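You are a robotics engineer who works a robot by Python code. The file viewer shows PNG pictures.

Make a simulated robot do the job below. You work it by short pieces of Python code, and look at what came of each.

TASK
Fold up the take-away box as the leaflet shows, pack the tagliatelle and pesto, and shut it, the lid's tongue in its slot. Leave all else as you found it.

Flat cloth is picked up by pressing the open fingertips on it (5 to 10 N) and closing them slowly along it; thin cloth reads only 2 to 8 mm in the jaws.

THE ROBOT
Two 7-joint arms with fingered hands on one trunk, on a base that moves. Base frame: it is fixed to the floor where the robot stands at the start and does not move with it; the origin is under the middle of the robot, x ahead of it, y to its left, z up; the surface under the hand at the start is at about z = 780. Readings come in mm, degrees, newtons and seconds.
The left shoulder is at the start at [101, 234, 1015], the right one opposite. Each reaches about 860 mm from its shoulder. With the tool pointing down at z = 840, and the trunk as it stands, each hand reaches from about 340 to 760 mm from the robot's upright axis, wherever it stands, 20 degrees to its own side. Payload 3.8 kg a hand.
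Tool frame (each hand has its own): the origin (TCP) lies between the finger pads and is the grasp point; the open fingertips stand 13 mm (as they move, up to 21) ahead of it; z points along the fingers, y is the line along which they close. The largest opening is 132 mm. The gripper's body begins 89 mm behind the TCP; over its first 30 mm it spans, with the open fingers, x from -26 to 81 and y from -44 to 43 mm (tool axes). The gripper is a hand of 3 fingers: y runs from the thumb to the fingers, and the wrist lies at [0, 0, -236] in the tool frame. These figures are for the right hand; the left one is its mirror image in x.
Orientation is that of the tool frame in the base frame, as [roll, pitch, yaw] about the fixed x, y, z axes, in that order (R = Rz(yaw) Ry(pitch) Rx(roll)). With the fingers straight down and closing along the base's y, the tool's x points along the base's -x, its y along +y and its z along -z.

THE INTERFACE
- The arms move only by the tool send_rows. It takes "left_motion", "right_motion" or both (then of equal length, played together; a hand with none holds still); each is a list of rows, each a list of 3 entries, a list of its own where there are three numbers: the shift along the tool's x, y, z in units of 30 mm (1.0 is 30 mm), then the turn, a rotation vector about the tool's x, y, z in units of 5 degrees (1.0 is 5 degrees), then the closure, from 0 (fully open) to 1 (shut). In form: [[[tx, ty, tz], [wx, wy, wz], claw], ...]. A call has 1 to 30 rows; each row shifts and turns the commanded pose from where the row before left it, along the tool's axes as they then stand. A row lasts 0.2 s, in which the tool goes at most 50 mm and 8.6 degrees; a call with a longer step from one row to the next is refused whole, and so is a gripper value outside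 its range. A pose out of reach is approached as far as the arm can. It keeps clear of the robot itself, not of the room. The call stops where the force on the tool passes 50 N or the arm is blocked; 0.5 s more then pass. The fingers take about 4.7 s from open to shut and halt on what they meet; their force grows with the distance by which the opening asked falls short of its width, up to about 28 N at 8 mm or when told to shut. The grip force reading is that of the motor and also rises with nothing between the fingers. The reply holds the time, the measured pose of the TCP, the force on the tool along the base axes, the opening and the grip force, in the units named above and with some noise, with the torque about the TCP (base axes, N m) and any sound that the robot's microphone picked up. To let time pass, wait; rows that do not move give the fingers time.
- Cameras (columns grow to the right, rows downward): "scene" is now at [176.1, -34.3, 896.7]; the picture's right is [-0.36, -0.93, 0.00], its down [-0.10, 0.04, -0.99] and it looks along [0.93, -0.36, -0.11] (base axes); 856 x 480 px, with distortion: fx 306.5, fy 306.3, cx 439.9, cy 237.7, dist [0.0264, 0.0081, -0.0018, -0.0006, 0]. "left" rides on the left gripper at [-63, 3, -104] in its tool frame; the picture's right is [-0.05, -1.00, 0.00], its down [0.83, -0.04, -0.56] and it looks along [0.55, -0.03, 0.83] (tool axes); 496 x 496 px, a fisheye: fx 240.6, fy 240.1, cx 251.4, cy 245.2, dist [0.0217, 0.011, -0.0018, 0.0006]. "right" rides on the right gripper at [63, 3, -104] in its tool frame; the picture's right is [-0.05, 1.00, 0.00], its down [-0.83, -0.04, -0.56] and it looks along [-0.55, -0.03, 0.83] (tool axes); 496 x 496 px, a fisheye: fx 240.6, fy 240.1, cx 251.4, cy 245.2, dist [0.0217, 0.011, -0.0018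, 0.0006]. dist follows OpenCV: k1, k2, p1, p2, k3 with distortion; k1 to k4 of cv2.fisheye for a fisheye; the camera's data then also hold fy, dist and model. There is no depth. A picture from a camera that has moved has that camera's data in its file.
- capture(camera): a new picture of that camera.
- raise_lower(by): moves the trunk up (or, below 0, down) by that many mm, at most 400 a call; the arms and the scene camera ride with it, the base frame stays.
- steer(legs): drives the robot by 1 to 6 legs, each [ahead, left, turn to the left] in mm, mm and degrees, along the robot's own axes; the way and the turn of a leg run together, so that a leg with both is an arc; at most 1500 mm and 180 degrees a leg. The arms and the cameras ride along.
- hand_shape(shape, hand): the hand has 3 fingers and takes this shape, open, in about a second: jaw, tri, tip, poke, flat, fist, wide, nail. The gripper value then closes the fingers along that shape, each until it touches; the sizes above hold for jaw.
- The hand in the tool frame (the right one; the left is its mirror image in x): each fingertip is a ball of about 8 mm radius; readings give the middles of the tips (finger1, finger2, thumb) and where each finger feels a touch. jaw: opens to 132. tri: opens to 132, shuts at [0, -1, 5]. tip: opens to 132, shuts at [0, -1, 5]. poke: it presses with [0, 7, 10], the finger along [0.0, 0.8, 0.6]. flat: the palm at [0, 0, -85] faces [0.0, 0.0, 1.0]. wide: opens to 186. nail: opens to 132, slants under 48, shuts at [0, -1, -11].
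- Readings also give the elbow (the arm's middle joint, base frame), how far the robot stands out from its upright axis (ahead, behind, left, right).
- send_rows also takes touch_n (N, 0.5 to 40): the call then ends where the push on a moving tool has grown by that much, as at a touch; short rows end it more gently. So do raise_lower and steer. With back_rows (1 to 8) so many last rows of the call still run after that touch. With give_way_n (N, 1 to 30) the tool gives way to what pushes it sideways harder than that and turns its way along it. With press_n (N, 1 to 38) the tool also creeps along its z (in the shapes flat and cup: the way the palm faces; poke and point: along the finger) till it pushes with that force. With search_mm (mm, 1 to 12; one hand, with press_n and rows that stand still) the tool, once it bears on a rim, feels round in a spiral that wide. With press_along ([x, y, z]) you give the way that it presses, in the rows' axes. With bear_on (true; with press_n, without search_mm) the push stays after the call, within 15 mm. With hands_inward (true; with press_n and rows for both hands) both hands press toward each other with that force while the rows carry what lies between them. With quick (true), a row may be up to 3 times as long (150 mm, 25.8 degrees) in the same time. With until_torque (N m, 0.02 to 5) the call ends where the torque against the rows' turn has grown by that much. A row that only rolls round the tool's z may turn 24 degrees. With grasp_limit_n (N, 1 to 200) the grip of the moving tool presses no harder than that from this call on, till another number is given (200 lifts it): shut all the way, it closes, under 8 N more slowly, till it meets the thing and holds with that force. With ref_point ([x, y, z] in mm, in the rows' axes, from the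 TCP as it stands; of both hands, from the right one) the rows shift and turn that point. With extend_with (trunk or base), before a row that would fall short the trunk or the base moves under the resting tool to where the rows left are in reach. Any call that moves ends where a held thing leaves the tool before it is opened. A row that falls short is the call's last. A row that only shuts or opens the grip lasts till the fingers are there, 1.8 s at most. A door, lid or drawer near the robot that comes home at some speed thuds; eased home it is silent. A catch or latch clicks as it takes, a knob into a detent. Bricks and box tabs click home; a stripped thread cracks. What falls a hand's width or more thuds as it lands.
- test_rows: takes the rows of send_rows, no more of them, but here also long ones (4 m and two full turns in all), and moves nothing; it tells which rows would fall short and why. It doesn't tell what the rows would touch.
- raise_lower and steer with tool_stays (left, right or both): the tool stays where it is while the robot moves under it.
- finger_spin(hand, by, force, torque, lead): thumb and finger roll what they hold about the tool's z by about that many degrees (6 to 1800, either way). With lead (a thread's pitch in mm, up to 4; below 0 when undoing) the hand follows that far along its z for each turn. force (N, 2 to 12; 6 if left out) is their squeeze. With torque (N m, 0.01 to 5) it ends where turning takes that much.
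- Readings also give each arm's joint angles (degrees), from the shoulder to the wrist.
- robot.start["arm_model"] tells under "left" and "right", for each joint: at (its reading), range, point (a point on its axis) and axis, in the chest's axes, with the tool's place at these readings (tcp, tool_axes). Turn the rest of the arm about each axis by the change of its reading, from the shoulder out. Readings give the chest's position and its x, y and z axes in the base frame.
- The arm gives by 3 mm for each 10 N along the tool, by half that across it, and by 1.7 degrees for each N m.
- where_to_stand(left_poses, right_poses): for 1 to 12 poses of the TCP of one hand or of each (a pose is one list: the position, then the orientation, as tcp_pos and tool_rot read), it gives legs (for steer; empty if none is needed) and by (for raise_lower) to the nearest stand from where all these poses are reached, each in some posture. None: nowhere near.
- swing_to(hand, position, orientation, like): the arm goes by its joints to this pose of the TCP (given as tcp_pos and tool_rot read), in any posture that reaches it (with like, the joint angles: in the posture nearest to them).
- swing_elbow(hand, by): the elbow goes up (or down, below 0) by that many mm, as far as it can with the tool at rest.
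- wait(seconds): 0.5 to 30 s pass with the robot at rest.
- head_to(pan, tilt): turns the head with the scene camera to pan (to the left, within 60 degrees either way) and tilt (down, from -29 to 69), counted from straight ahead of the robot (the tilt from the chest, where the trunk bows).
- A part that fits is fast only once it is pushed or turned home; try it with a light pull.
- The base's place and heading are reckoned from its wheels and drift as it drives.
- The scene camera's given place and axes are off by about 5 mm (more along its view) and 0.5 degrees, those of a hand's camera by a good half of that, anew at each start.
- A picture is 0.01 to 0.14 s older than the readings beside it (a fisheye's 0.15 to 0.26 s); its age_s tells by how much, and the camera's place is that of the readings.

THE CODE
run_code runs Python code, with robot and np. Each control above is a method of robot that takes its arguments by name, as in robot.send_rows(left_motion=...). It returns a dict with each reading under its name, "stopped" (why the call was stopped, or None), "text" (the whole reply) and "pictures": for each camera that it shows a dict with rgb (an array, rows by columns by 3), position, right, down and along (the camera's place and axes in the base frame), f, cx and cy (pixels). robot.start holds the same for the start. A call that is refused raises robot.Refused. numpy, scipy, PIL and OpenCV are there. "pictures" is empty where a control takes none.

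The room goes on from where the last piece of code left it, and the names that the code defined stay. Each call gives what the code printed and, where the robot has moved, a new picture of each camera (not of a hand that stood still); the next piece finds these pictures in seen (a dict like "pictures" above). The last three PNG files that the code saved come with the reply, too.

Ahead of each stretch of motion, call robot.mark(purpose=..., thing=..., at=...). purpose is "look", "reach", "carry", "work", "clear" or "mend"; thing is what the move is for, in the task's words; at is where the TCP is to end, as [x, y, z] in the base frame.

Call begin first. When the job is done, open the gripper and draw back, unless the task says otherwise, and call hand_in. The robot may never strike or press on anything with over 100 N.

Request:
begin()

```text
The code runs in /workdir/runs/start0.
time: 0.0
left_tcp_pos: [437.2, 45.8, 935.7]
left_tool_rot: [180.0, 0.0, -180.0]
left_force: [0.6, 0.4, -0.5]
left_moment: [-0.02, -0.01, 0.0]
left_opening: 131.9
left_gripper_force: 0.1
left_shape: jaw
left_fingertips: [[-12.3, 74.3, 5.4], [11.7, 74.3, 4.6], [-0.1, -75.1, 3.7]]
left_joint angles: [123.5, 48.6, -55.1, 107.0, -75.3, 108.9, -0.2]
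left_elbow: [407.4, 325.3, 1068.6]
right_tcp_pos: [357.6, -256.6, 943.3]
right_tool_rot: [-180.0, 0.0, -180.0]
right_force: [0.1, 0.5, 0.8]
right_moment: [0.01, 0.02, -0.02]
right_opening: 131.8
right_gripper_force: 0.2
right_shape: jaw
right_fingertips: [[12.4, 74.1, 5.1], [-12.3, 74.3, 4.8], [-0.1, -74.8, 4.7]]
right_joint angles: [93.9, 84.9, -20.1, 131.1, 118.8, -115.2, -12.7]
right_elbow: [272.1, -505.9, 1038.7]
trunk travel left (down, up): [-308.0, 174.0]
robot x, y, heading: [2.1, 0.0, 0.1]
stands out: [525.0, 288.0, 389.0, 579.0]
chest position: [54.7, 0.4, 1008.3]
chest axes: [[0.8476, 0.0, -0.5306], [0.0, 1.0, 0.0], [0.5306, 0.0, 0.8476]]
head pan, tilt: [-21.0, 6.1]
at 0 s; pictures: scene, right, left
```

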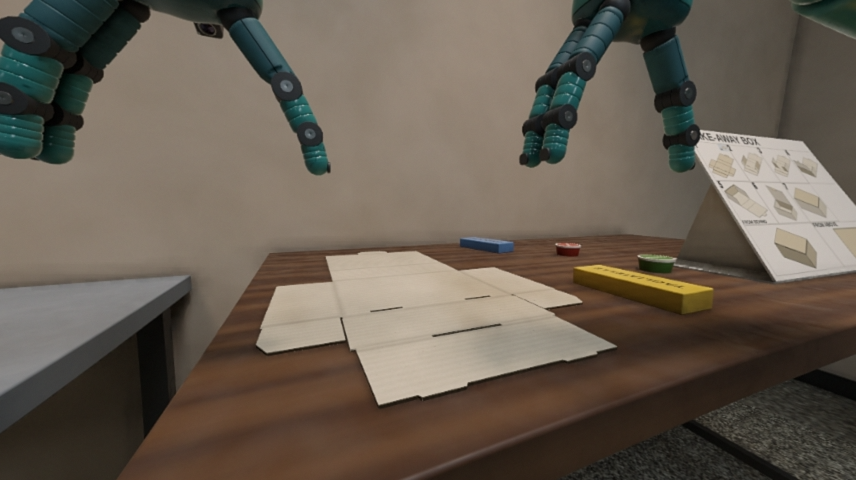

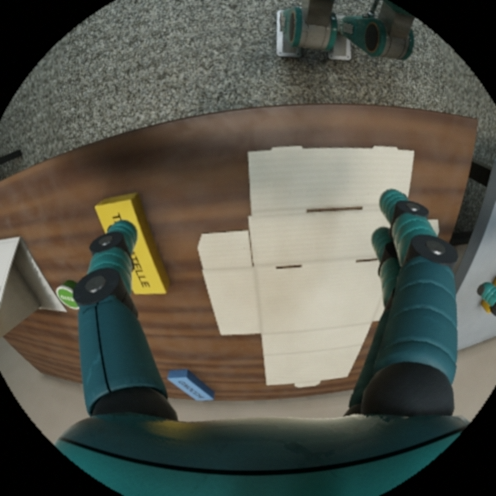

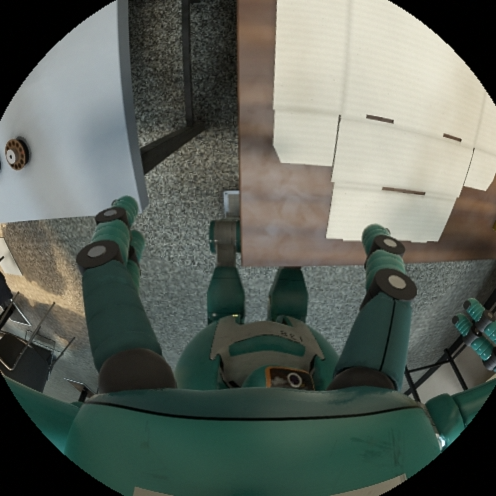

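```python
from PIL import Image
import cv2, json
s=robot.start
print(s.keys())
print(s['text'])
for k,p in s['pictures'].items():
    print(k,{a:b for a,b in p.items() if a!='rgb'})
print(s['arm_model'])
def save(rgb,name,box=None,sc=2):
    im=Image.fromarray(np.asarray(rgb).astype(np.uint8))
    if box: im=im.crop(box)
    im=im.resize((int(im.width*sc),int(im.height*sc)),Image.LANCZOS)
    im.save(name)
P0=s['pictures']
save(P0['scene']['rgb'],'a.png',(660,110,856,300),5)
save(P0['right']['rgb'],'b.png',None,2.5)
save(P0['left']['rgb'],'c.png',None,2.5)
```

```text
dict_keys(['stopped', 'text', 'time', 'left_tcp_pos', 'left_tool_rot', 'left_force', 'left_moment', 'left_opening', 'left_gripper_force', 'left_shape', 'left_fingertips', 'left_joint angles', 'left_elbow', 'right_tcp_pos', 'right_tool_rot', 'right_force', 'right_moment', 'right_opening', 'right_gripper_force', 'right_shape', 'right_fingertips', 'right_joint angles', 'right_elbow', 'trunk travel left (down, up)', 'robot x, y, heading', 'stands out', 'chest position', 'chest axes', 'head pan, tilt', 'pictures', 'arm_model'])
time: 0.0
left_tcp_pos: [437.2, 45.8, 935.7]
left_tool_rot: [180.0, 0.0, -180.0]
left_force: [0.6, 0.4, -0.5]
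left_moment: [-0.02, -0.01, 0.0]
left_opening: 131.9
left_gripper_force: 0.1
left_shape: jaw
left_fingertips: [[-12.3, 74.3, 5.4], [11.7, 74.3, 4.6], [-0.1, -75.1, 3.7]]
left_joint angles: [123.5, 48.6, -55.1, 107.0, -75.3, 108.9, -0.2]
left_elbow: [407.4, 325.3, 1068.6]
right_tcp_pos: [357.6, -256.6, 943.3]
right_tool_rot: [-180.0, 0.0, -180.0]
right_force: [0.1, 0.5, 0.8]
right_moment: [0.01, 0.02, -0.02]
right_opening: 131.8
right_gripper_force: 0.2
right_shape: jaw
right_fingertips: [[12.4, 74.1, 5.1], [-12.3, 74.3, 4.8], [-0.1, -74.8, 4.7]]
right_joint angles: [93.9, 84.9, -20.1, 131.1, 118.8, -115.2, -12.7]
right_elbow: [272.1, -505.9, 1038.7]
trunk travel left (down, up): [-308.0, 174.0]
robot x, y, heading: [2.1, 0.0, 0.1]
stands out: [525.0, 288.0, 389.0, 579.0]
chest position: [54.7, 0.4, 1008.3]
chest axes: [[0.8476, 0.0, -0.5306], [0.0, 1.0, 0.0], [0.5306, 0.0, 0.8476]]
head pan, tilt: [-21.0, 6.1]
scene {'position': array([176.1, -34.3, 896.7]), 'right': array([-0.3588, -0.9334,  0.    ]), 'down': array([-0.0996,  0.0383, -0.9943]), 'along': array([ 0.9281, -0.3567, -0.1067]), 'f': 306.5, 'cx': 439.9, 'cy': 237.7, 'fy': 306.3, 'dist': array([ 0.0264,  0.0081, -0.0018, -0.0006,  0.    ]), 'model': 'radial', 'age_s': 0.046}
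right {'position': array([ 292.9, -252.5, 1047.1]), 'right': array([ 0.0511,  0.9987, -0.0012]), 'down': array([ 0.8299, -0.0418,  0.5564]), 'along': array([ 0.5556, -0.0294, -0.8308]), 'f': 240.6, 'cx': 251.4, 'cy': 245.2, 'fy': 240.1, 'dist': array([ 0.0217,  0.011 , -0.0018,  0.0006]), 'model': 'fisheye', 'age_s': 0.202}
left {'position': array([ 499.6,   49. , 1041. ]), 'right': array([ 5.380e-02, -9.985e-01,  4.000e-04]), 'down': array([-0.8305, -0.0445,  0.5552]), 'along': array([-0.5543, -0.0302, -0.8318]), 'f': 240.6, 'cx': 251.4, 'cy': 245.2, 'fy': 240.1, 'dist': array([ 0.0217,  0.011 , -0.0018,  0.0006]), 'model': 'fisheye', 'age_s': 0.237}
{'left': {'at': [123.5, 48.61, -55.12, 107.0, -75.32, 108.92, -0.18], 'range': [[-66.0, 170.0], [-23.0, 147.0], [-147.0, 147.0], [2.0, 144.0], [-164.0, 164.0], [-115.0, 115.0], [-172.0, 172.0]], 'point': [[20.0, 173.9, 0.0], [37.0, 233.6, 30.2], [105.8, 268.3, 88.7], [267.7, 323.2, 239.0], [272.1, 235.7, 286.5], [237.9, 44.3, 342.6], [267.1, 44.2, 295.9]], 'axis': [[0.0, -0.9553, -0.2955], [-0.5519, -0.2464, 0.7967], [-0.7117, -0.3588, -0.604], [0.7013, -0.3126, -0.6406], [0.1688, 0.946, -0.2769], [0.8476, 0.004, 0.5305], [-0.5306, 0.0001, 0.8477]], 'slides': [False, False, False, False, False, False, False], 'tcp': [363.3, 44.2, 142.2], 'tool_axes': [[-0.8477, -0.0009, -0.5306], [-0.0007, 1.0, -0.0005], [0.5306, -0.0001, -0.8477]]}, 'right': {'at': [93.86, 84.88, -20.09, 131.08, 118.84, -115.17, -12.74], 'range': [[-66.0, 170.0], [-23.0, 147.0], [-147.0, 147.0], [2.0, 144.0], [-164.0, 164.0], [-115.0, 115.0], [-172.0, 172.0]], 'point': [[20.0, -173.9, 0.0], [40.4, -236.5, 20.8], [77.0, -321.2, 49.6], [170.0, -506.9, 142.8], [177.9, -434.4, 210.8], [166.2, -255.7, 304.9], [195.5, -255.7, 258.4]], 'axis': [[0.0, -0.9553, 0.2955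], [0.0674, -0.2948, -0.9532], [0.3788, -0.8763, 0.2978], [-0.89, -0.2566, 0.3769], [-0.0576, 0.8832, 0.4654], [0.8256, -0.22, 0.5197], [0.5326, -0.0008, -0.8464]], 'slides': [False, False, False, False, False, False, False], 'tcp': [292.1, -255.9, 104.9], 'tool_axes': [[-0.8464, -0.0005, -0.5326], [0.0, 1.0, -0.0009], [0.5326, -0.0008, -0.8464]]}}
at 0 s; pictures: a.png, b.png, c.png
```

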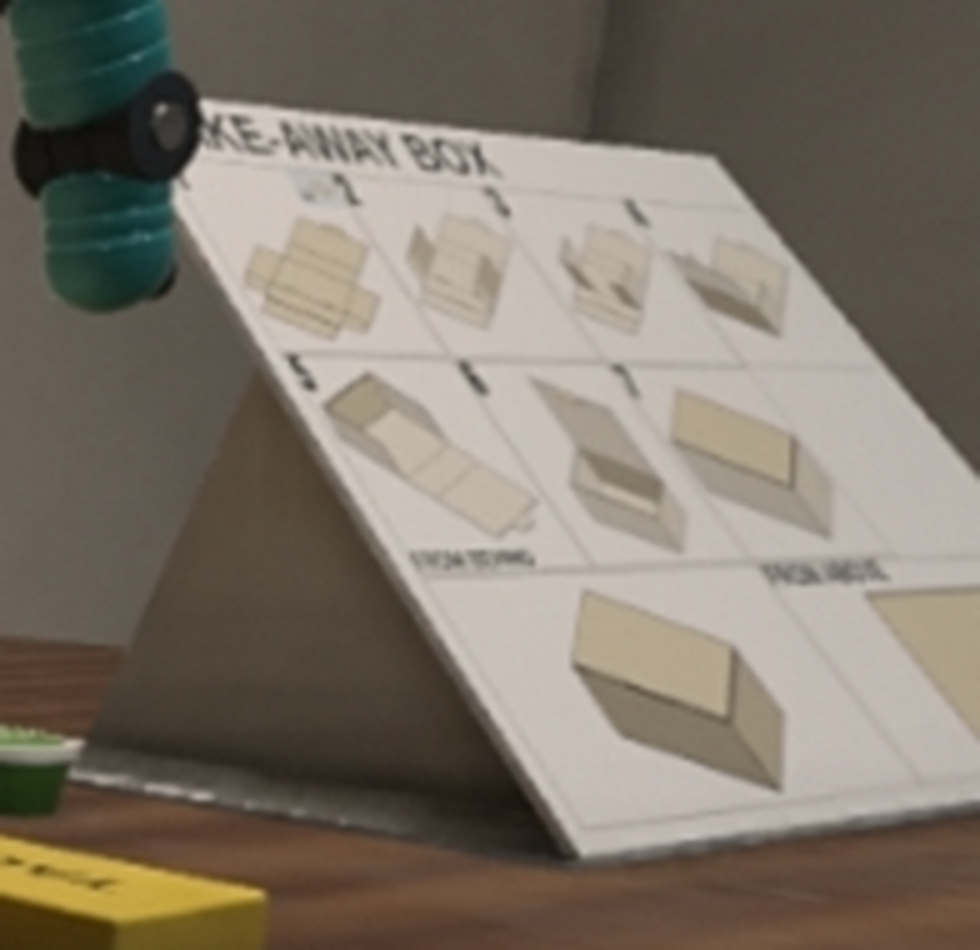

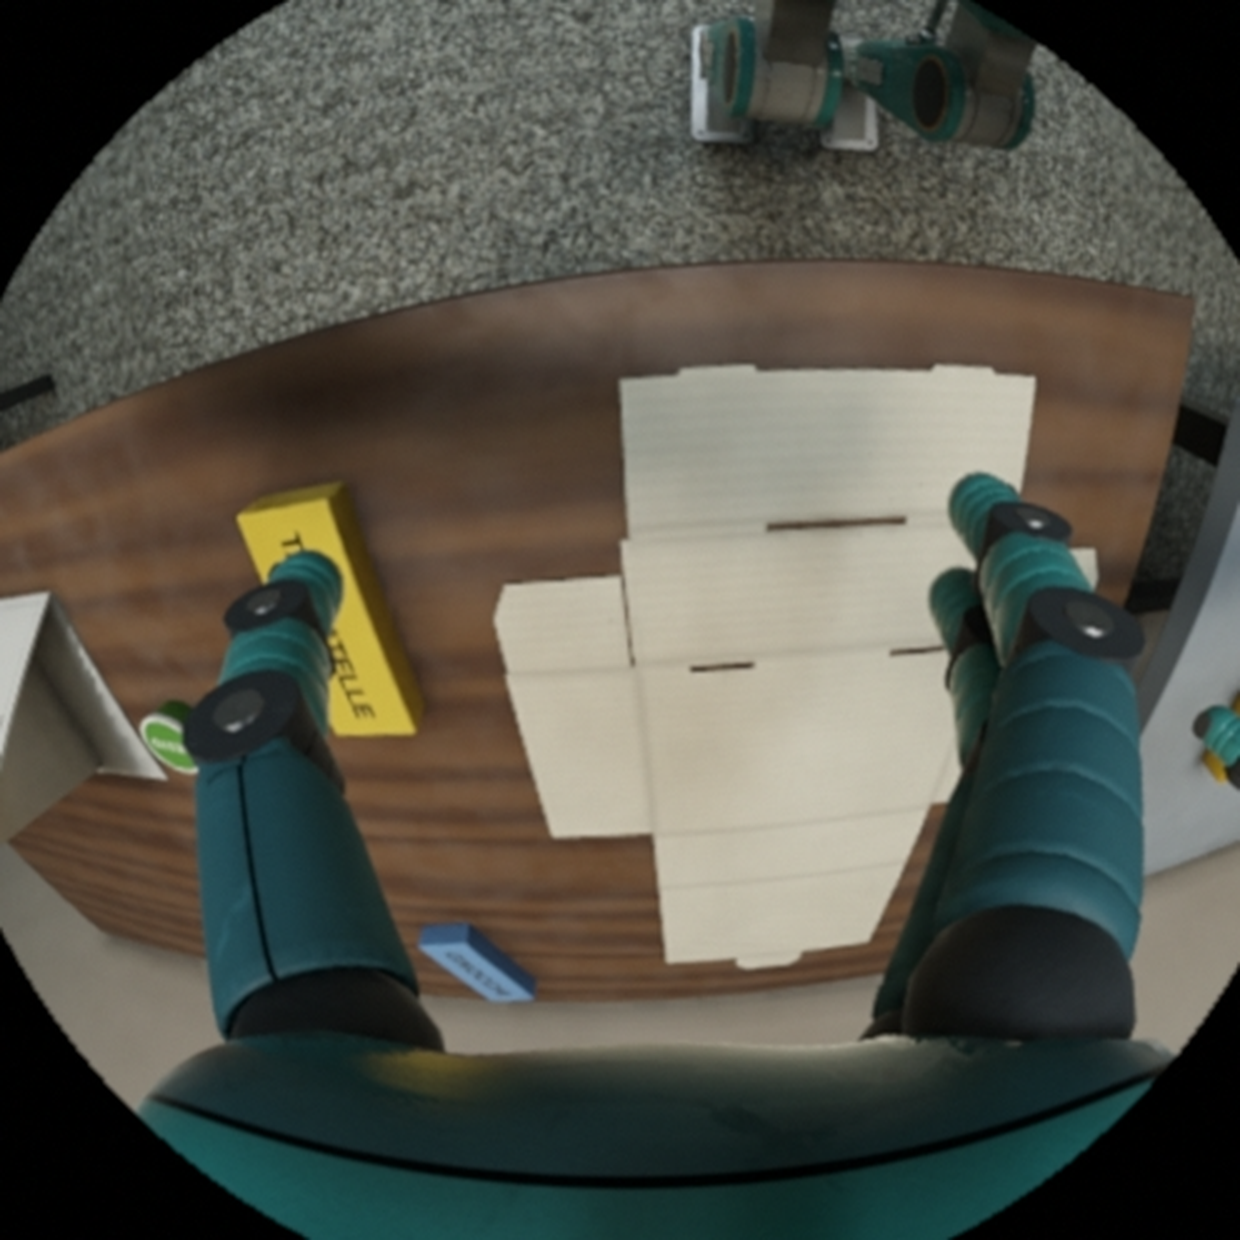

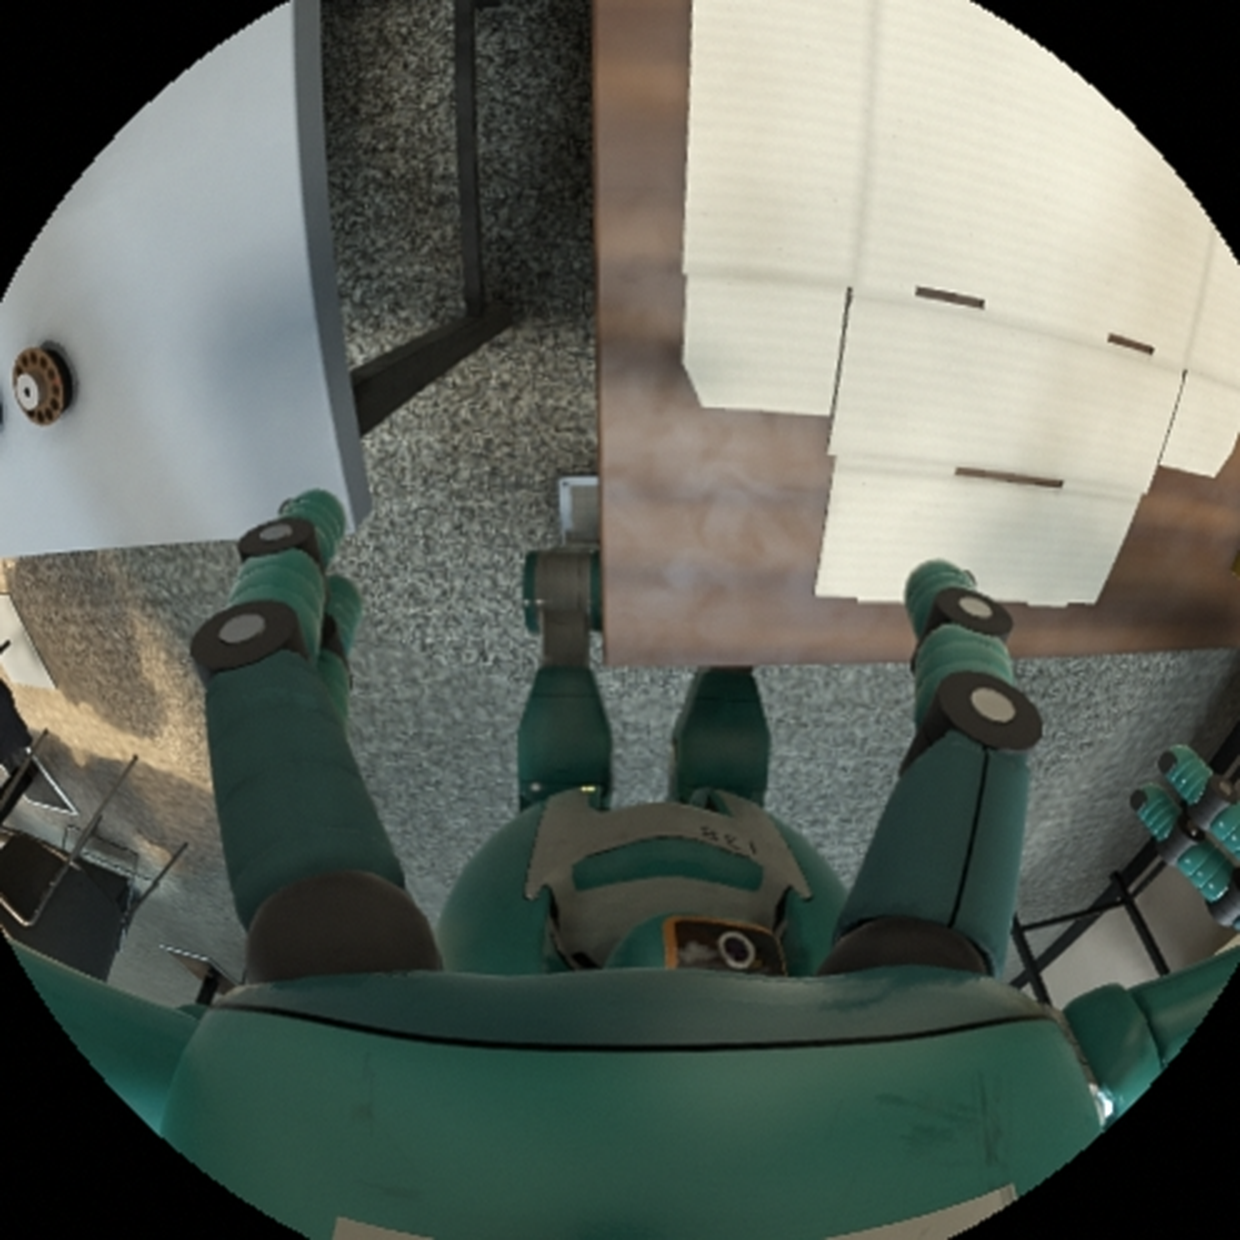

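```python
from scipy.spatial.transform import Rotation as Rot
def camR(p): return np.array([p['right'],p['down'],p['along']]).T
def K_(p): return np.array([[p['f'],0,p['cx']],[0,p.get('fy',p['f']),p['cy']],[0,0,1.]])
def proj(p,X):
    X=np.atleast_2d(np.asarray(X,float))
    c=(X-p['position'])@camR(p)
    d=np.asarray(p['dist'],float)
    if p['model']=='fisheye':
        r=np.hypot(c[:,0],c[:,1]); th=np.arctan2(r,c[:,2])
        td=th*(1+d[0]*th**2+d[1]*th**4+d[2]*th**6+d[3]*th**8)
        x=td*c[:,0]/np.maximum(r,1e-9); y=td*c[:,1]/np.maximum(r,1e-9)
    else:
        z=np.where(c[:,2]>1,c[:,2],np.nan)
        a=c[:,0]/z;b=c[:,1]/z;r2=a*a+b*b
        k=1+d[0]*r2+d[1]*r2**2+d[4]*r2**3
        x=a*k+2*d[2]*a*b+d[3]*(r2+2*a*a); y=b*k+d[2]*(r2+2*b*b)+2*d[3]*a*b
    return np.c_[p['f']*x+p['cx'],p['fy']*y+p['cy']]
def ray(p,uv):
    uv=np.asarray(uv,float); d=np.asarray(p['dist'],float)
    if p['model']=='fisheye':
        x=(uv[0]-p['cx'])/p['f'];y=(uv[1]-p['cy'])/p['fy'];td=np.hypot(x,y);th=td
        for _ in range(30): th=td/(1+d[0]*th**2+d[1]*th**4+d[2]*th**6+d[3]*th**8)
        v=np.array([np.sin(th)*x/td,np.sin(th)*y/td,np.cos(th)])
    else:
        q=cv2.undistortPoints(uv.reshape(1,1,2),K_(p),d).ravel(); v=np.array([q[0],q[1],1.])
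    v=camR(p)@v; return v/np.linalg.norm(v)
def onz(p,uv,z=780):
    v=ray(p,uv); return p['position']+v*(z-p['position'][2])/v[2]
def tri(*obs):
    A=np.zeros((3,3));b=np.zeros(3)
    for p,uv in obs:
        v=ray(p,uv);M=np.eye(3)-np.outer(v,v);A+=M;b+=M@p['position']
    X=np.linalg.solve(A,b)
    res=[round(float(np.linalg.norm(np.cross(X-p['position'],ray(p,uv)))),1) for p,uv in obs]
    return X.round(1),res
def ortho(p,name,z=781,xr=(200,850),yr=(-450,150),sc=2,grid=50):
    xs=np.arange(xr[1],xr[0],-1/sc); ys=np.arange(yr[1],yr[0],-1/sc)
    X,Y=np.meshgrid(xs,ys,indexing='ij')
    uv=proj(p,np.c_[X.ravel(),Y.ravel(),np.full(X.size,z)]).astype(np.float32)
    uv=np.nan_to_num(uv,nan=-10)
    im=cv2.remap(np.asarray(p['rgb']).astype(np.uint8),uv[:,0].reshape(X.shape),uv[:,1].reshape(X.shape),cv2.INTER_CUBIC)
    im=np.ascontiguousarray(im); raw=im.copy()
    if grid:
        ov=im.copy()
        for x in range(int(np.ceil(xr[0]/grid))*grid,xr[1]+1,grid):
            r=int((xr[1]-x)*sc); cv2.line(ov,(0,r),(im.shape[1],r),(0,0,255),1); cv2.putText(im,str(x),(2,r-2),0,0.45,(255,0,0),1);cv2.putText(ov,str(x),(2,r-2),0,0.45,(255,0,0),1)
        for y in range(int(np.ceil(yr[0]/grid))*grid,yr[1]+1,grid):
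            c=int((yr[1]-y)*sc); cv2.line(ov,(c,0),(c,im.shape[0]),(0,0,255),1); cv2.putText(im,str(y),(c+2,12),0,0.45,(255,0,0),1);cv2.putText(ov,str(y),(c+2,12),0,0.45,(255,0,0),1)
        im=cv2.addWeighted(ov,0.3,im,0.7,0)
    if name: Image.fromarray(im).save(name)
    return raw
S,Rr,L=P0['scene'],P0['right'],P0['left']
def f(u,v): return ((u+.5)/2.5-.5,(v+.5)/2.5-.5)
print(tri((S,(379,404.5)),(Rr,f(1035,378)),(L,f(816,596))))
print(tri((S,(615,346)),(Rr,f(620,380)),(L,f(1097,602))))
print(tri((S,(432,335.5)),(Rr,f(906,521)),(L,f(955,470))))
print(tri((S,(501,324.5)),(Rr,f(767,527)),(L,f(1063,484))))
print(tri((S,(370,311.5)),(L,f(916,291))))
print(tri((S,(490,296.5)),(Rr,f(691,669)),(L,f(1153,351))))
print(tri((S,(326,256)),(Rr,f(871,940))))
print(tri((S,(418,251)),(Rr,f(666,962))))
ortho(Rr,'a.png');ortho(L,'b.png');ortho(S,'c.png')
```

```text
(array([341.3, -58.2, 783.6]), [2.8, 3.0, 2.8])
(array([ 349.9, -257.9,  779.6]), [2.9, 3.1, 0.7])
(array([ 419.8, -118. ,  782.2]), [2.5, 1.2, 1.9])
(array([ 422.4, -191.1,  780.7]), [1.3, 0.3, 1.3])
(array([501.7, -77.4, 781.7]), [1.8, 1.8])
(array([ 507.9, -228.6,  780.9]), [1.3, 2.2, 2.1])
(array([876.5, -37.4, 790.5]), [5.0, 5.0])
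(array([ 892.5, -248.8,  787. ]), [4.4, 4.4])
at 0 s; pictures: a.png, b.png, c.png
```

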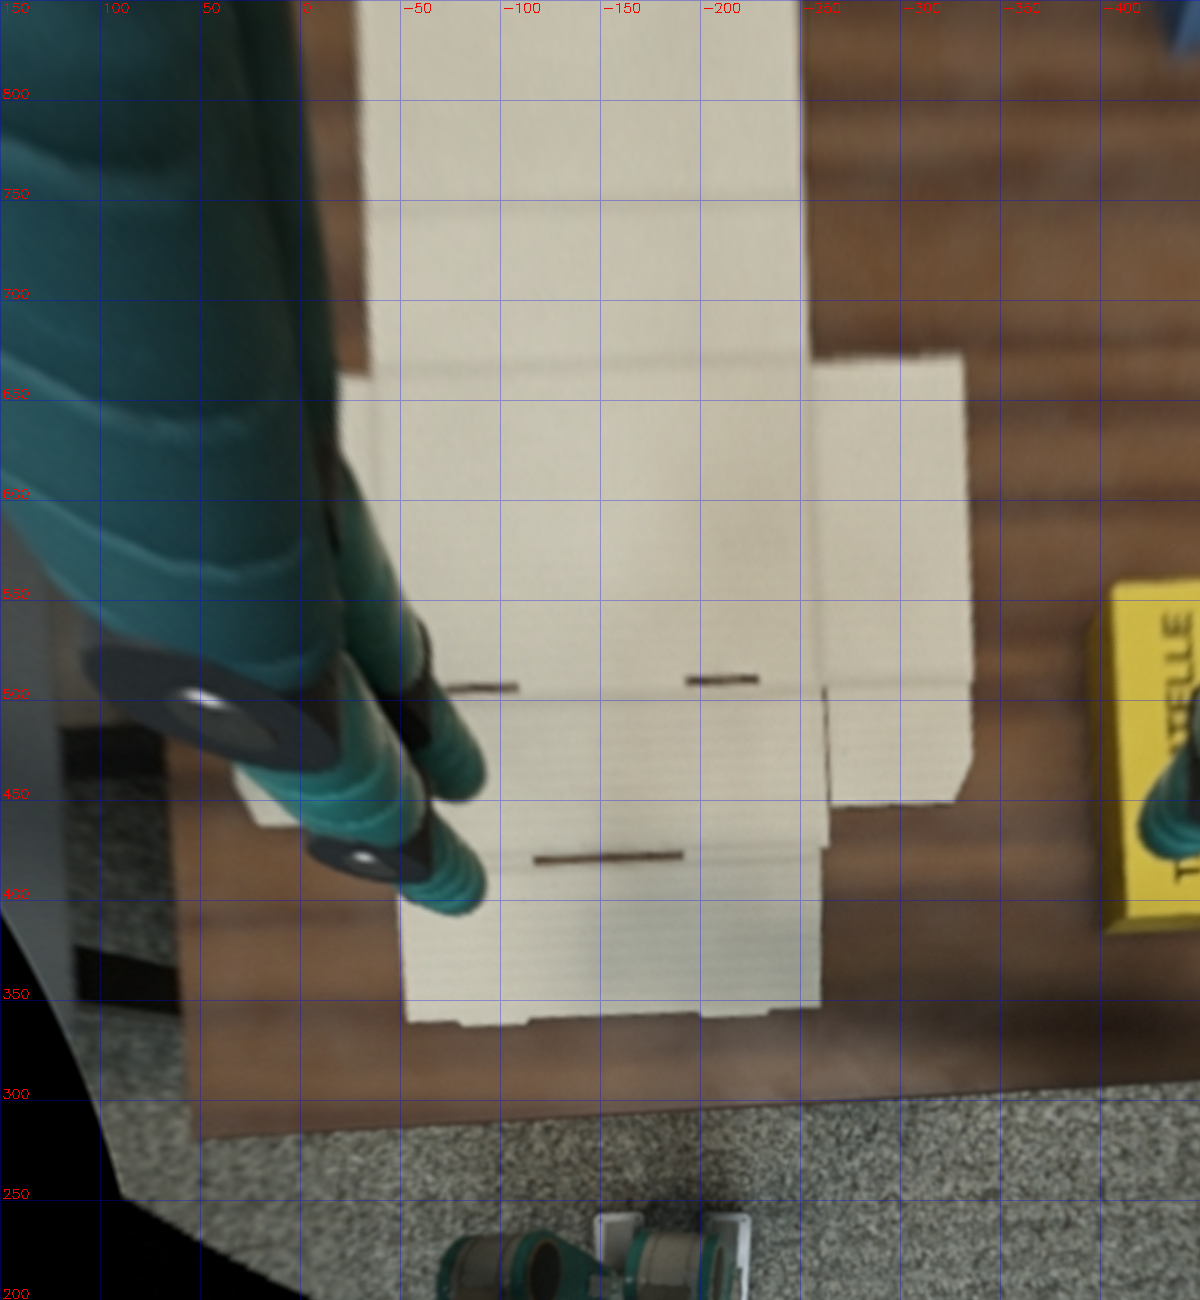

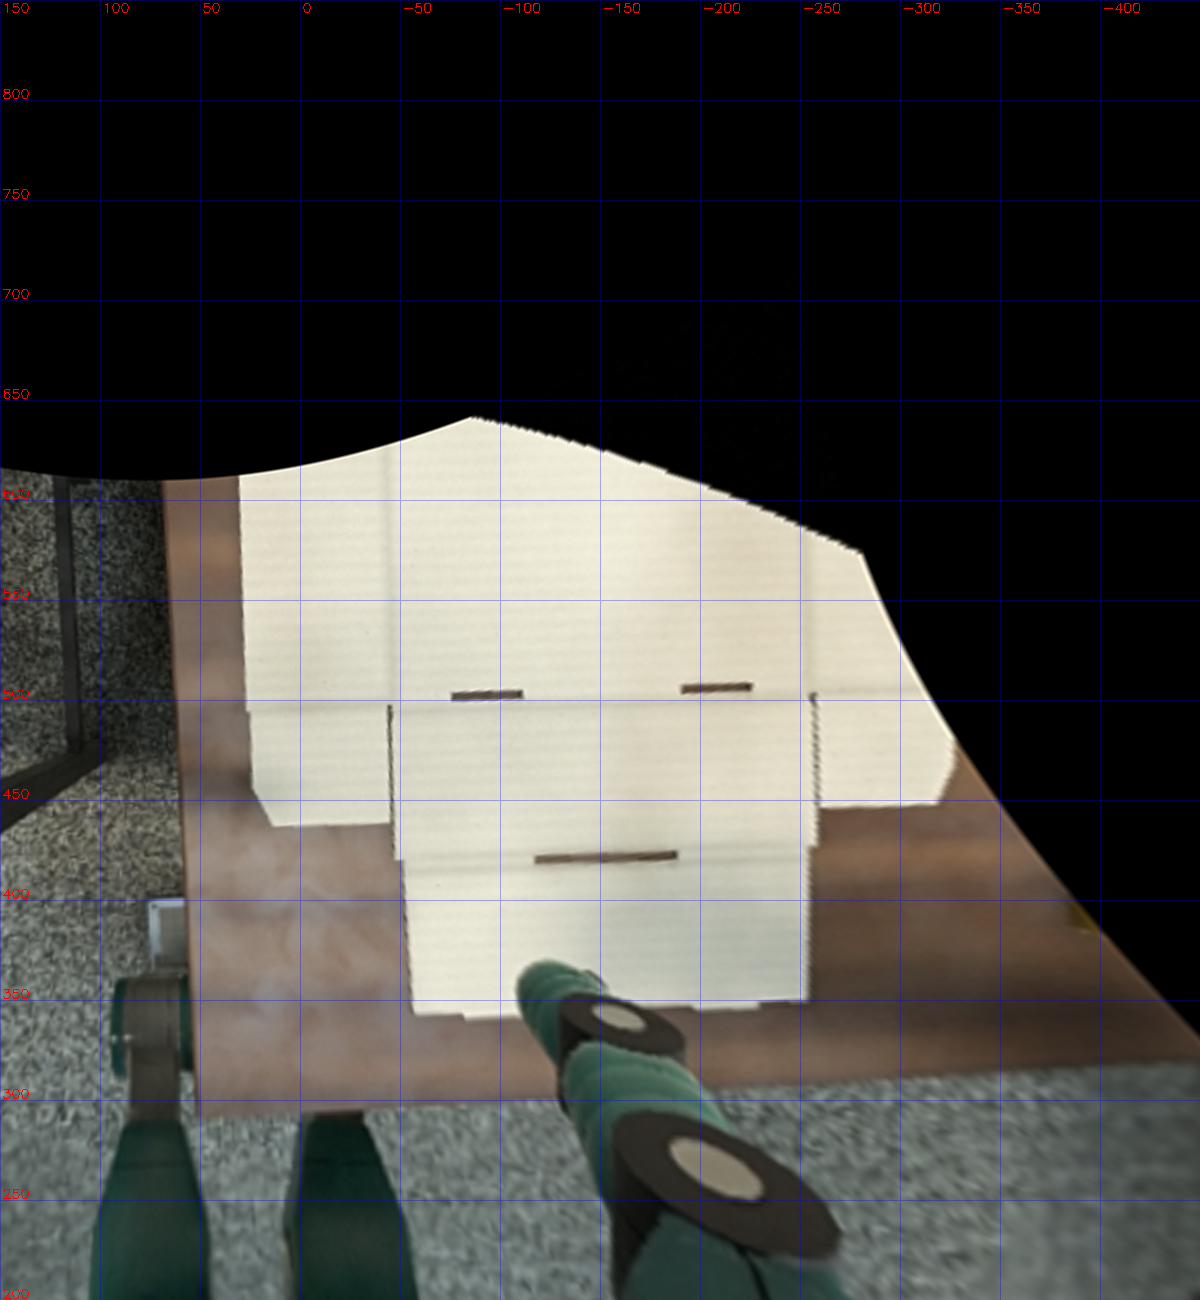

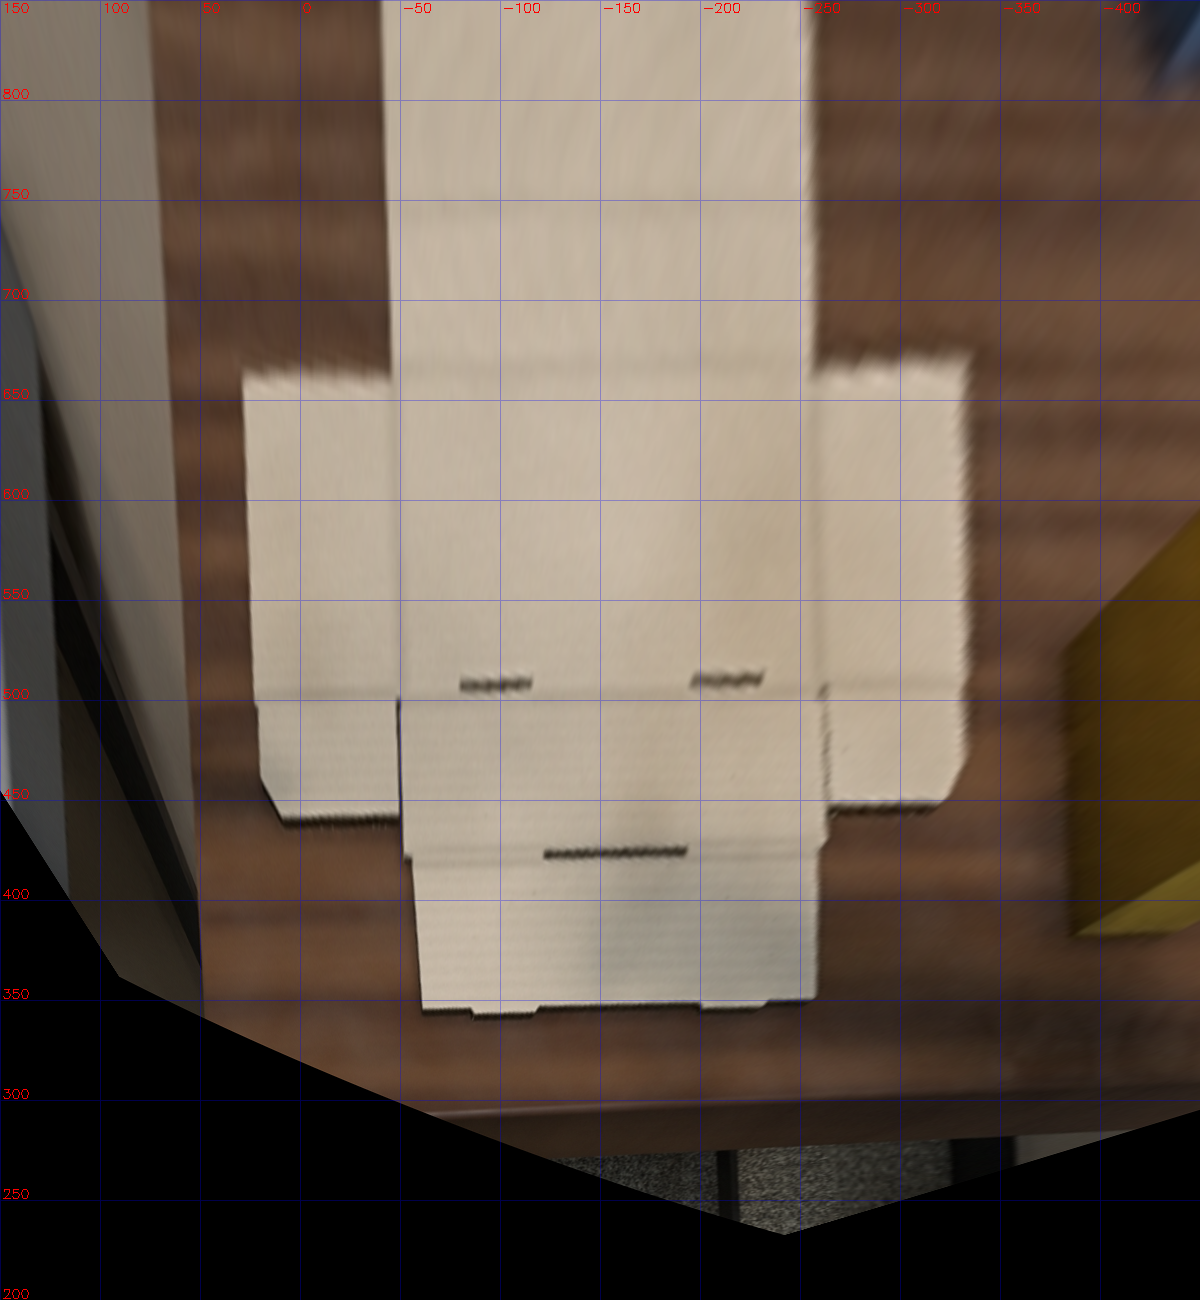

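```python
def avgcap(cam,n=6):
    ims=[]
    for i in range(n):
        r=robot.capture(camera=cam); p=r['pictures'][cam]; ims.append(p['rgb'].astype(float))
    p=dict(p); p['rgb']=np.clip(np.mean(ims,0)+.5,0,255).astype(np.uint8); return p
Sa=avgcap('scene',8);Ra=avgcap('right',6);La=avgcap('left',6)
def g(u,v): return (660+(u+.5)/5-.5,110+(v+.5)/5-.5)
src=np.float32([g(135,92),g(715,157),g(575,857),g(1290,785)])
dst=np.float32([[0,0],[1500,0],[0,1150],[1500,1150]])
H=cv2.getPerspectiveTransform(src,dst)
w=cv2.warpPerspective(Sa['rgb'],H,(1500,1150),flags=cv2.INTER_LANCZOS4)
w=np.clip((w.astype(float)-60)*1.8,0,255).astype(np.uint8)
Image.fromarray(w).save('a.png')
save(Sa['rgb'],'b.png',(230,220,730,420),3.2)
ortho(Ra,'c.png',xr=(250,1100),yr=(-1000,100),sc=1.3)
```

```text
at 0 s; pictures: a.png, b.png, c.png
```

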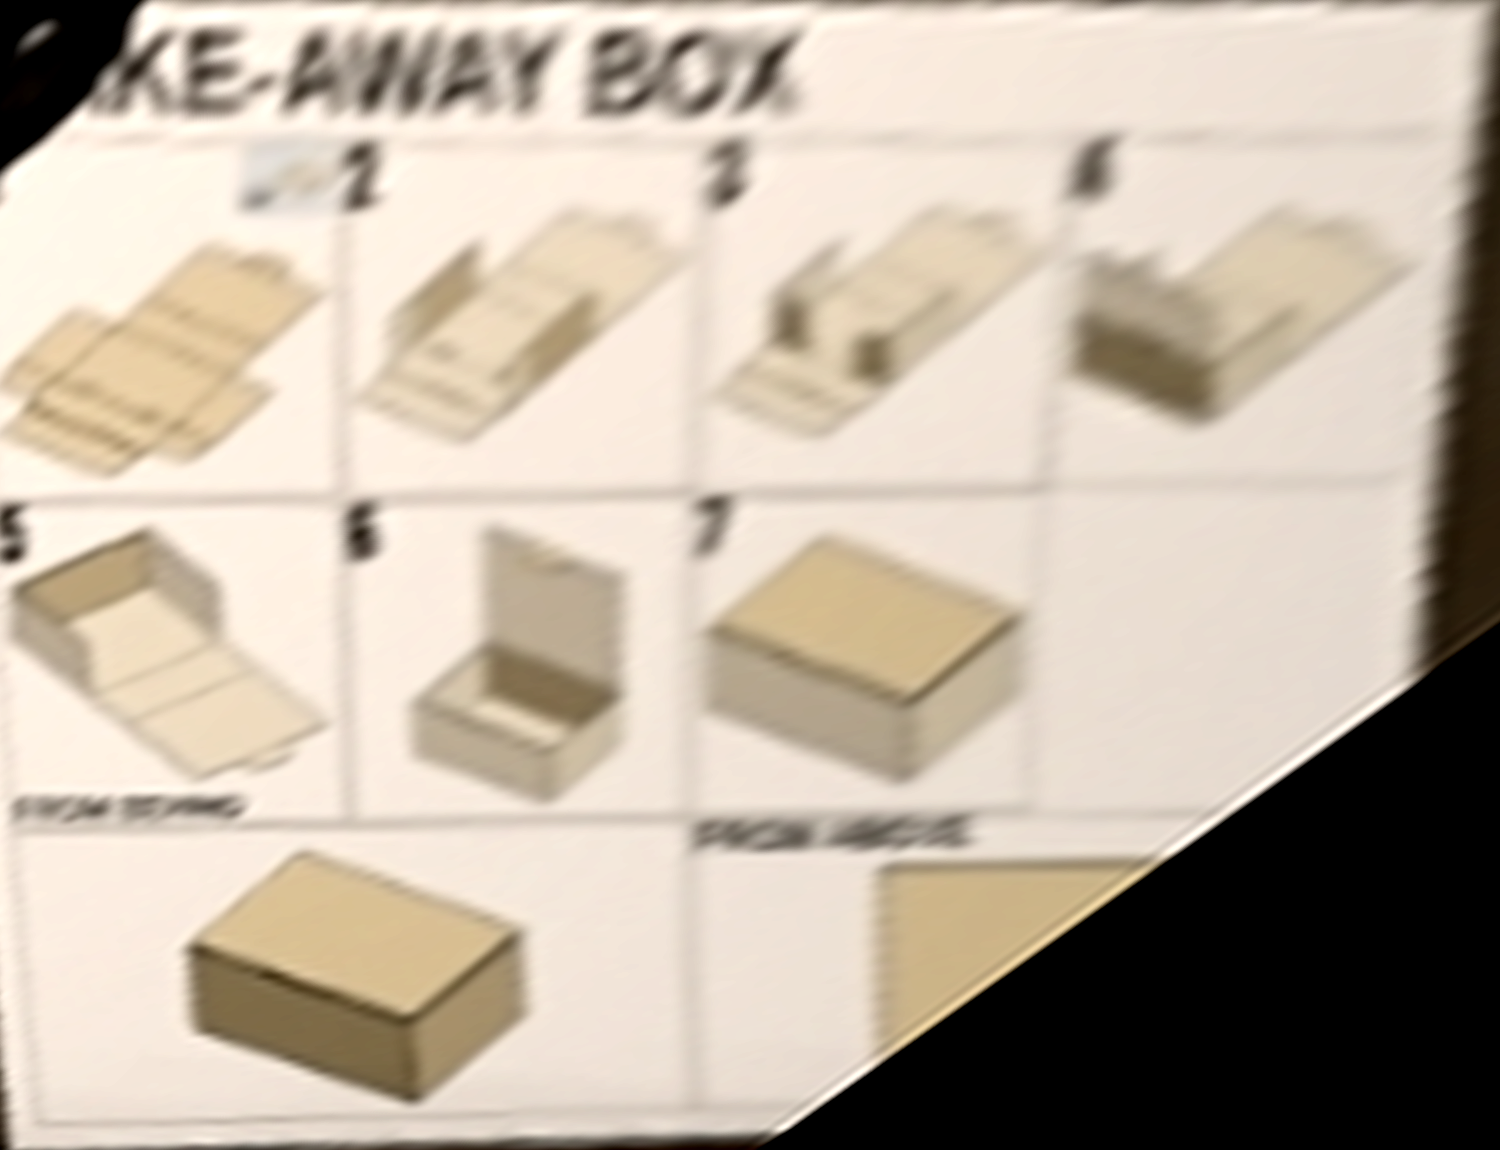

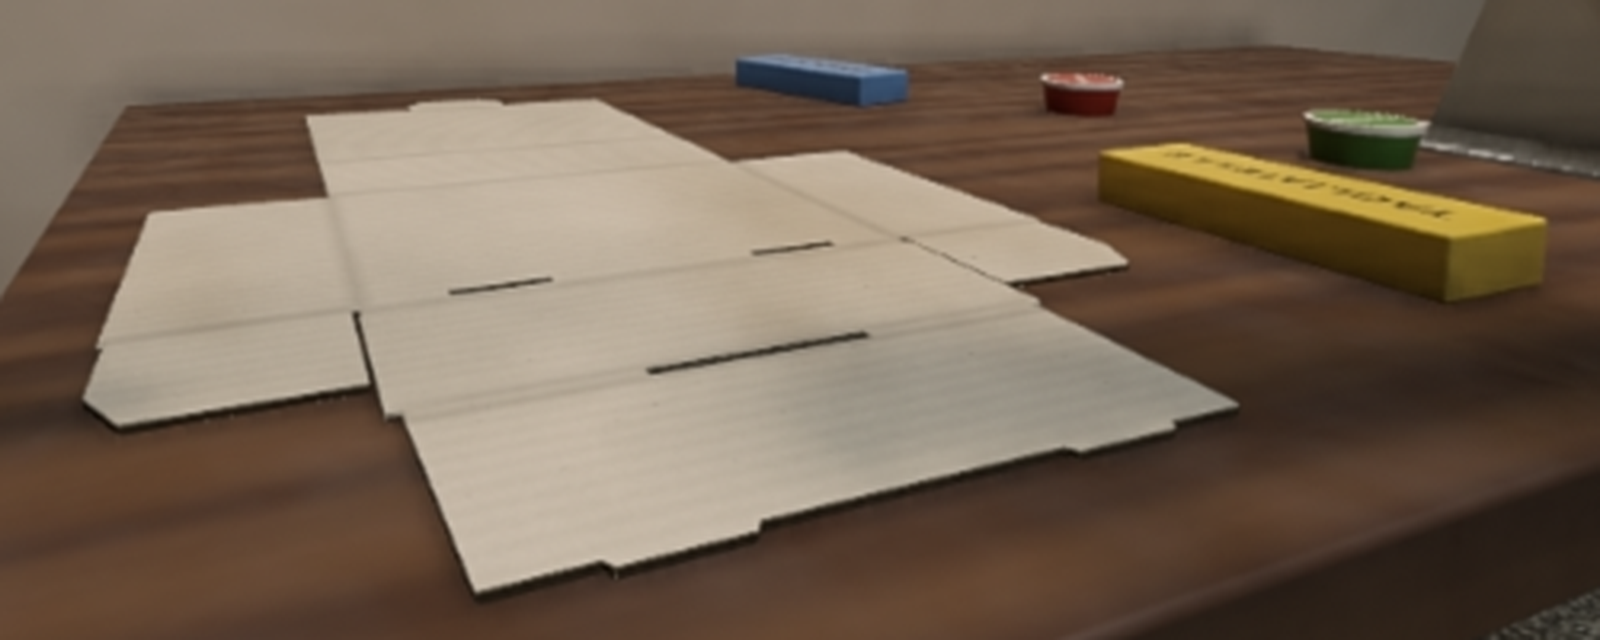

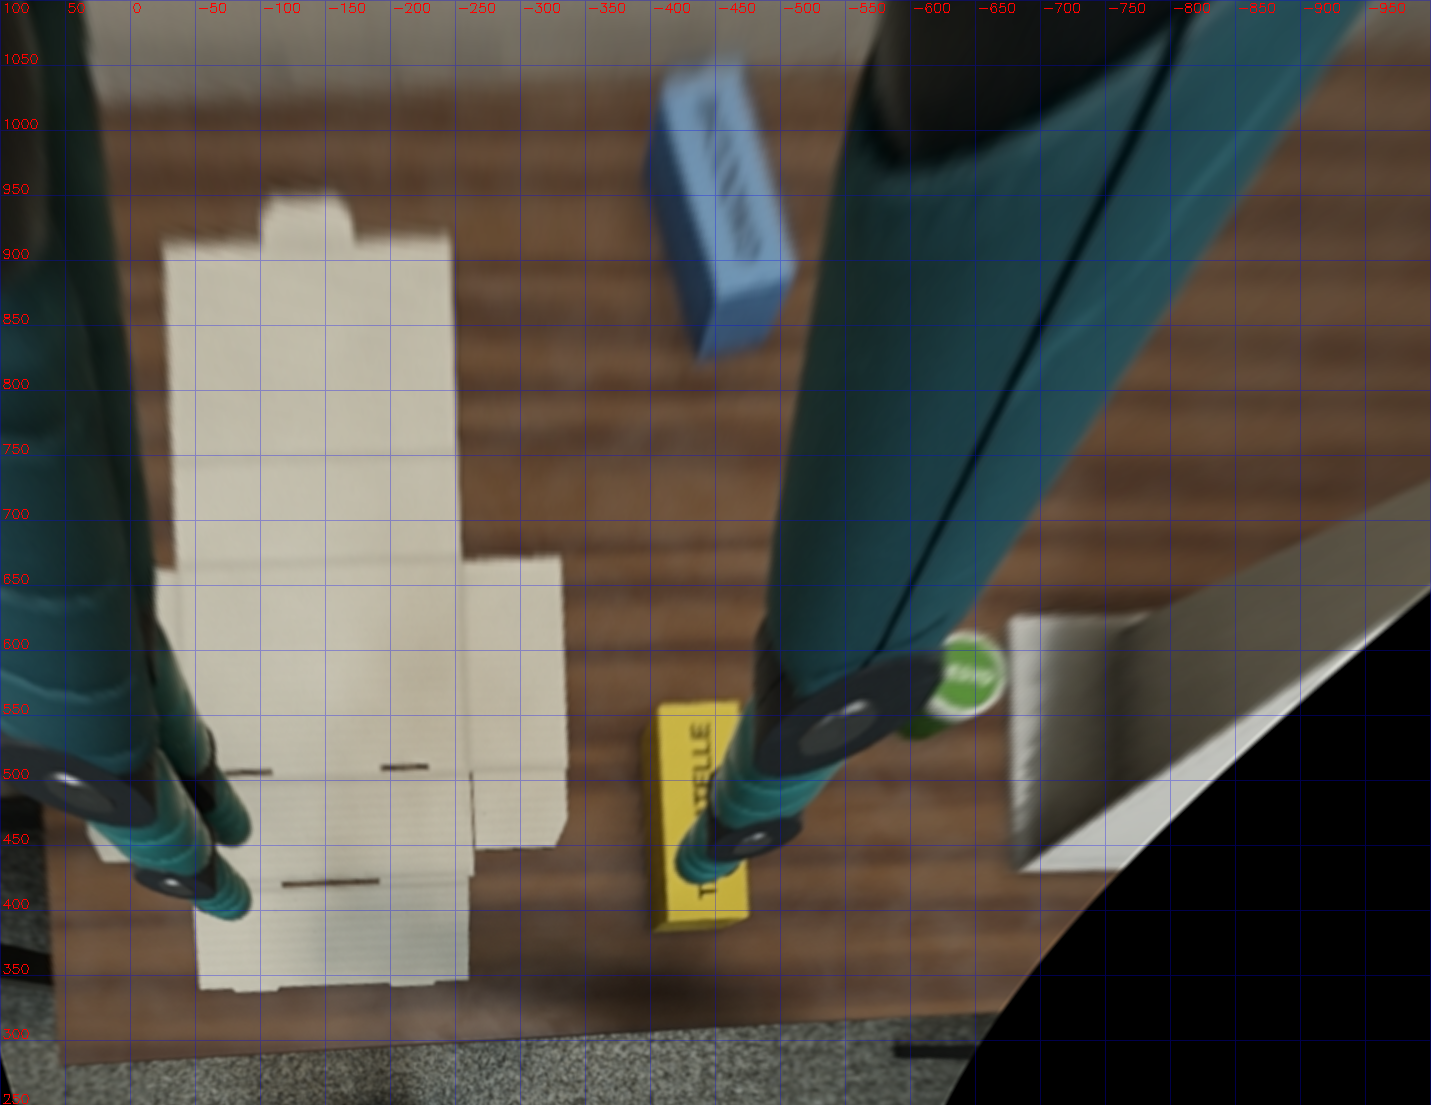

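```python
save(Sa['rgb'],'a.png',(190,0,360,190),6)
save(Sa['rgb'],'b.png',(500,0,720,190),6)
save(Sa['rgb'],'c.png',(245,300,485,420),6)
def onx(p,uv,x):
    v=ray(p,uv); return p['position']+v*(x-p['position'][0])/v[0]
def ony(p,uv,y):
    v=ray(p,uv); return p['position']+v*(y-p['position'][1])/v[1]
for uv,x in [((240,12),425),((287,86),426),((310,133),427),((317,162),437),((329,168),437)]:
    print(onx(Sa,uv,x)-np.array(s['left_tcp_pos']))
print([m for m in dir(robot) if not m.startswith('_')])
```

```text
[-12.2        -38.56284562  82.99270286]
[-11.2        -62.23945728  42.70087566]
[-10.2        -75.17137586  12.71969207]
[ -0.2        -78.8414734   -6.40892811]
[ -0.2        -87.30717628 -10.52430924]
['Refused', 'start']
at 0 s; pictures: a.png, b.png, c.png
```

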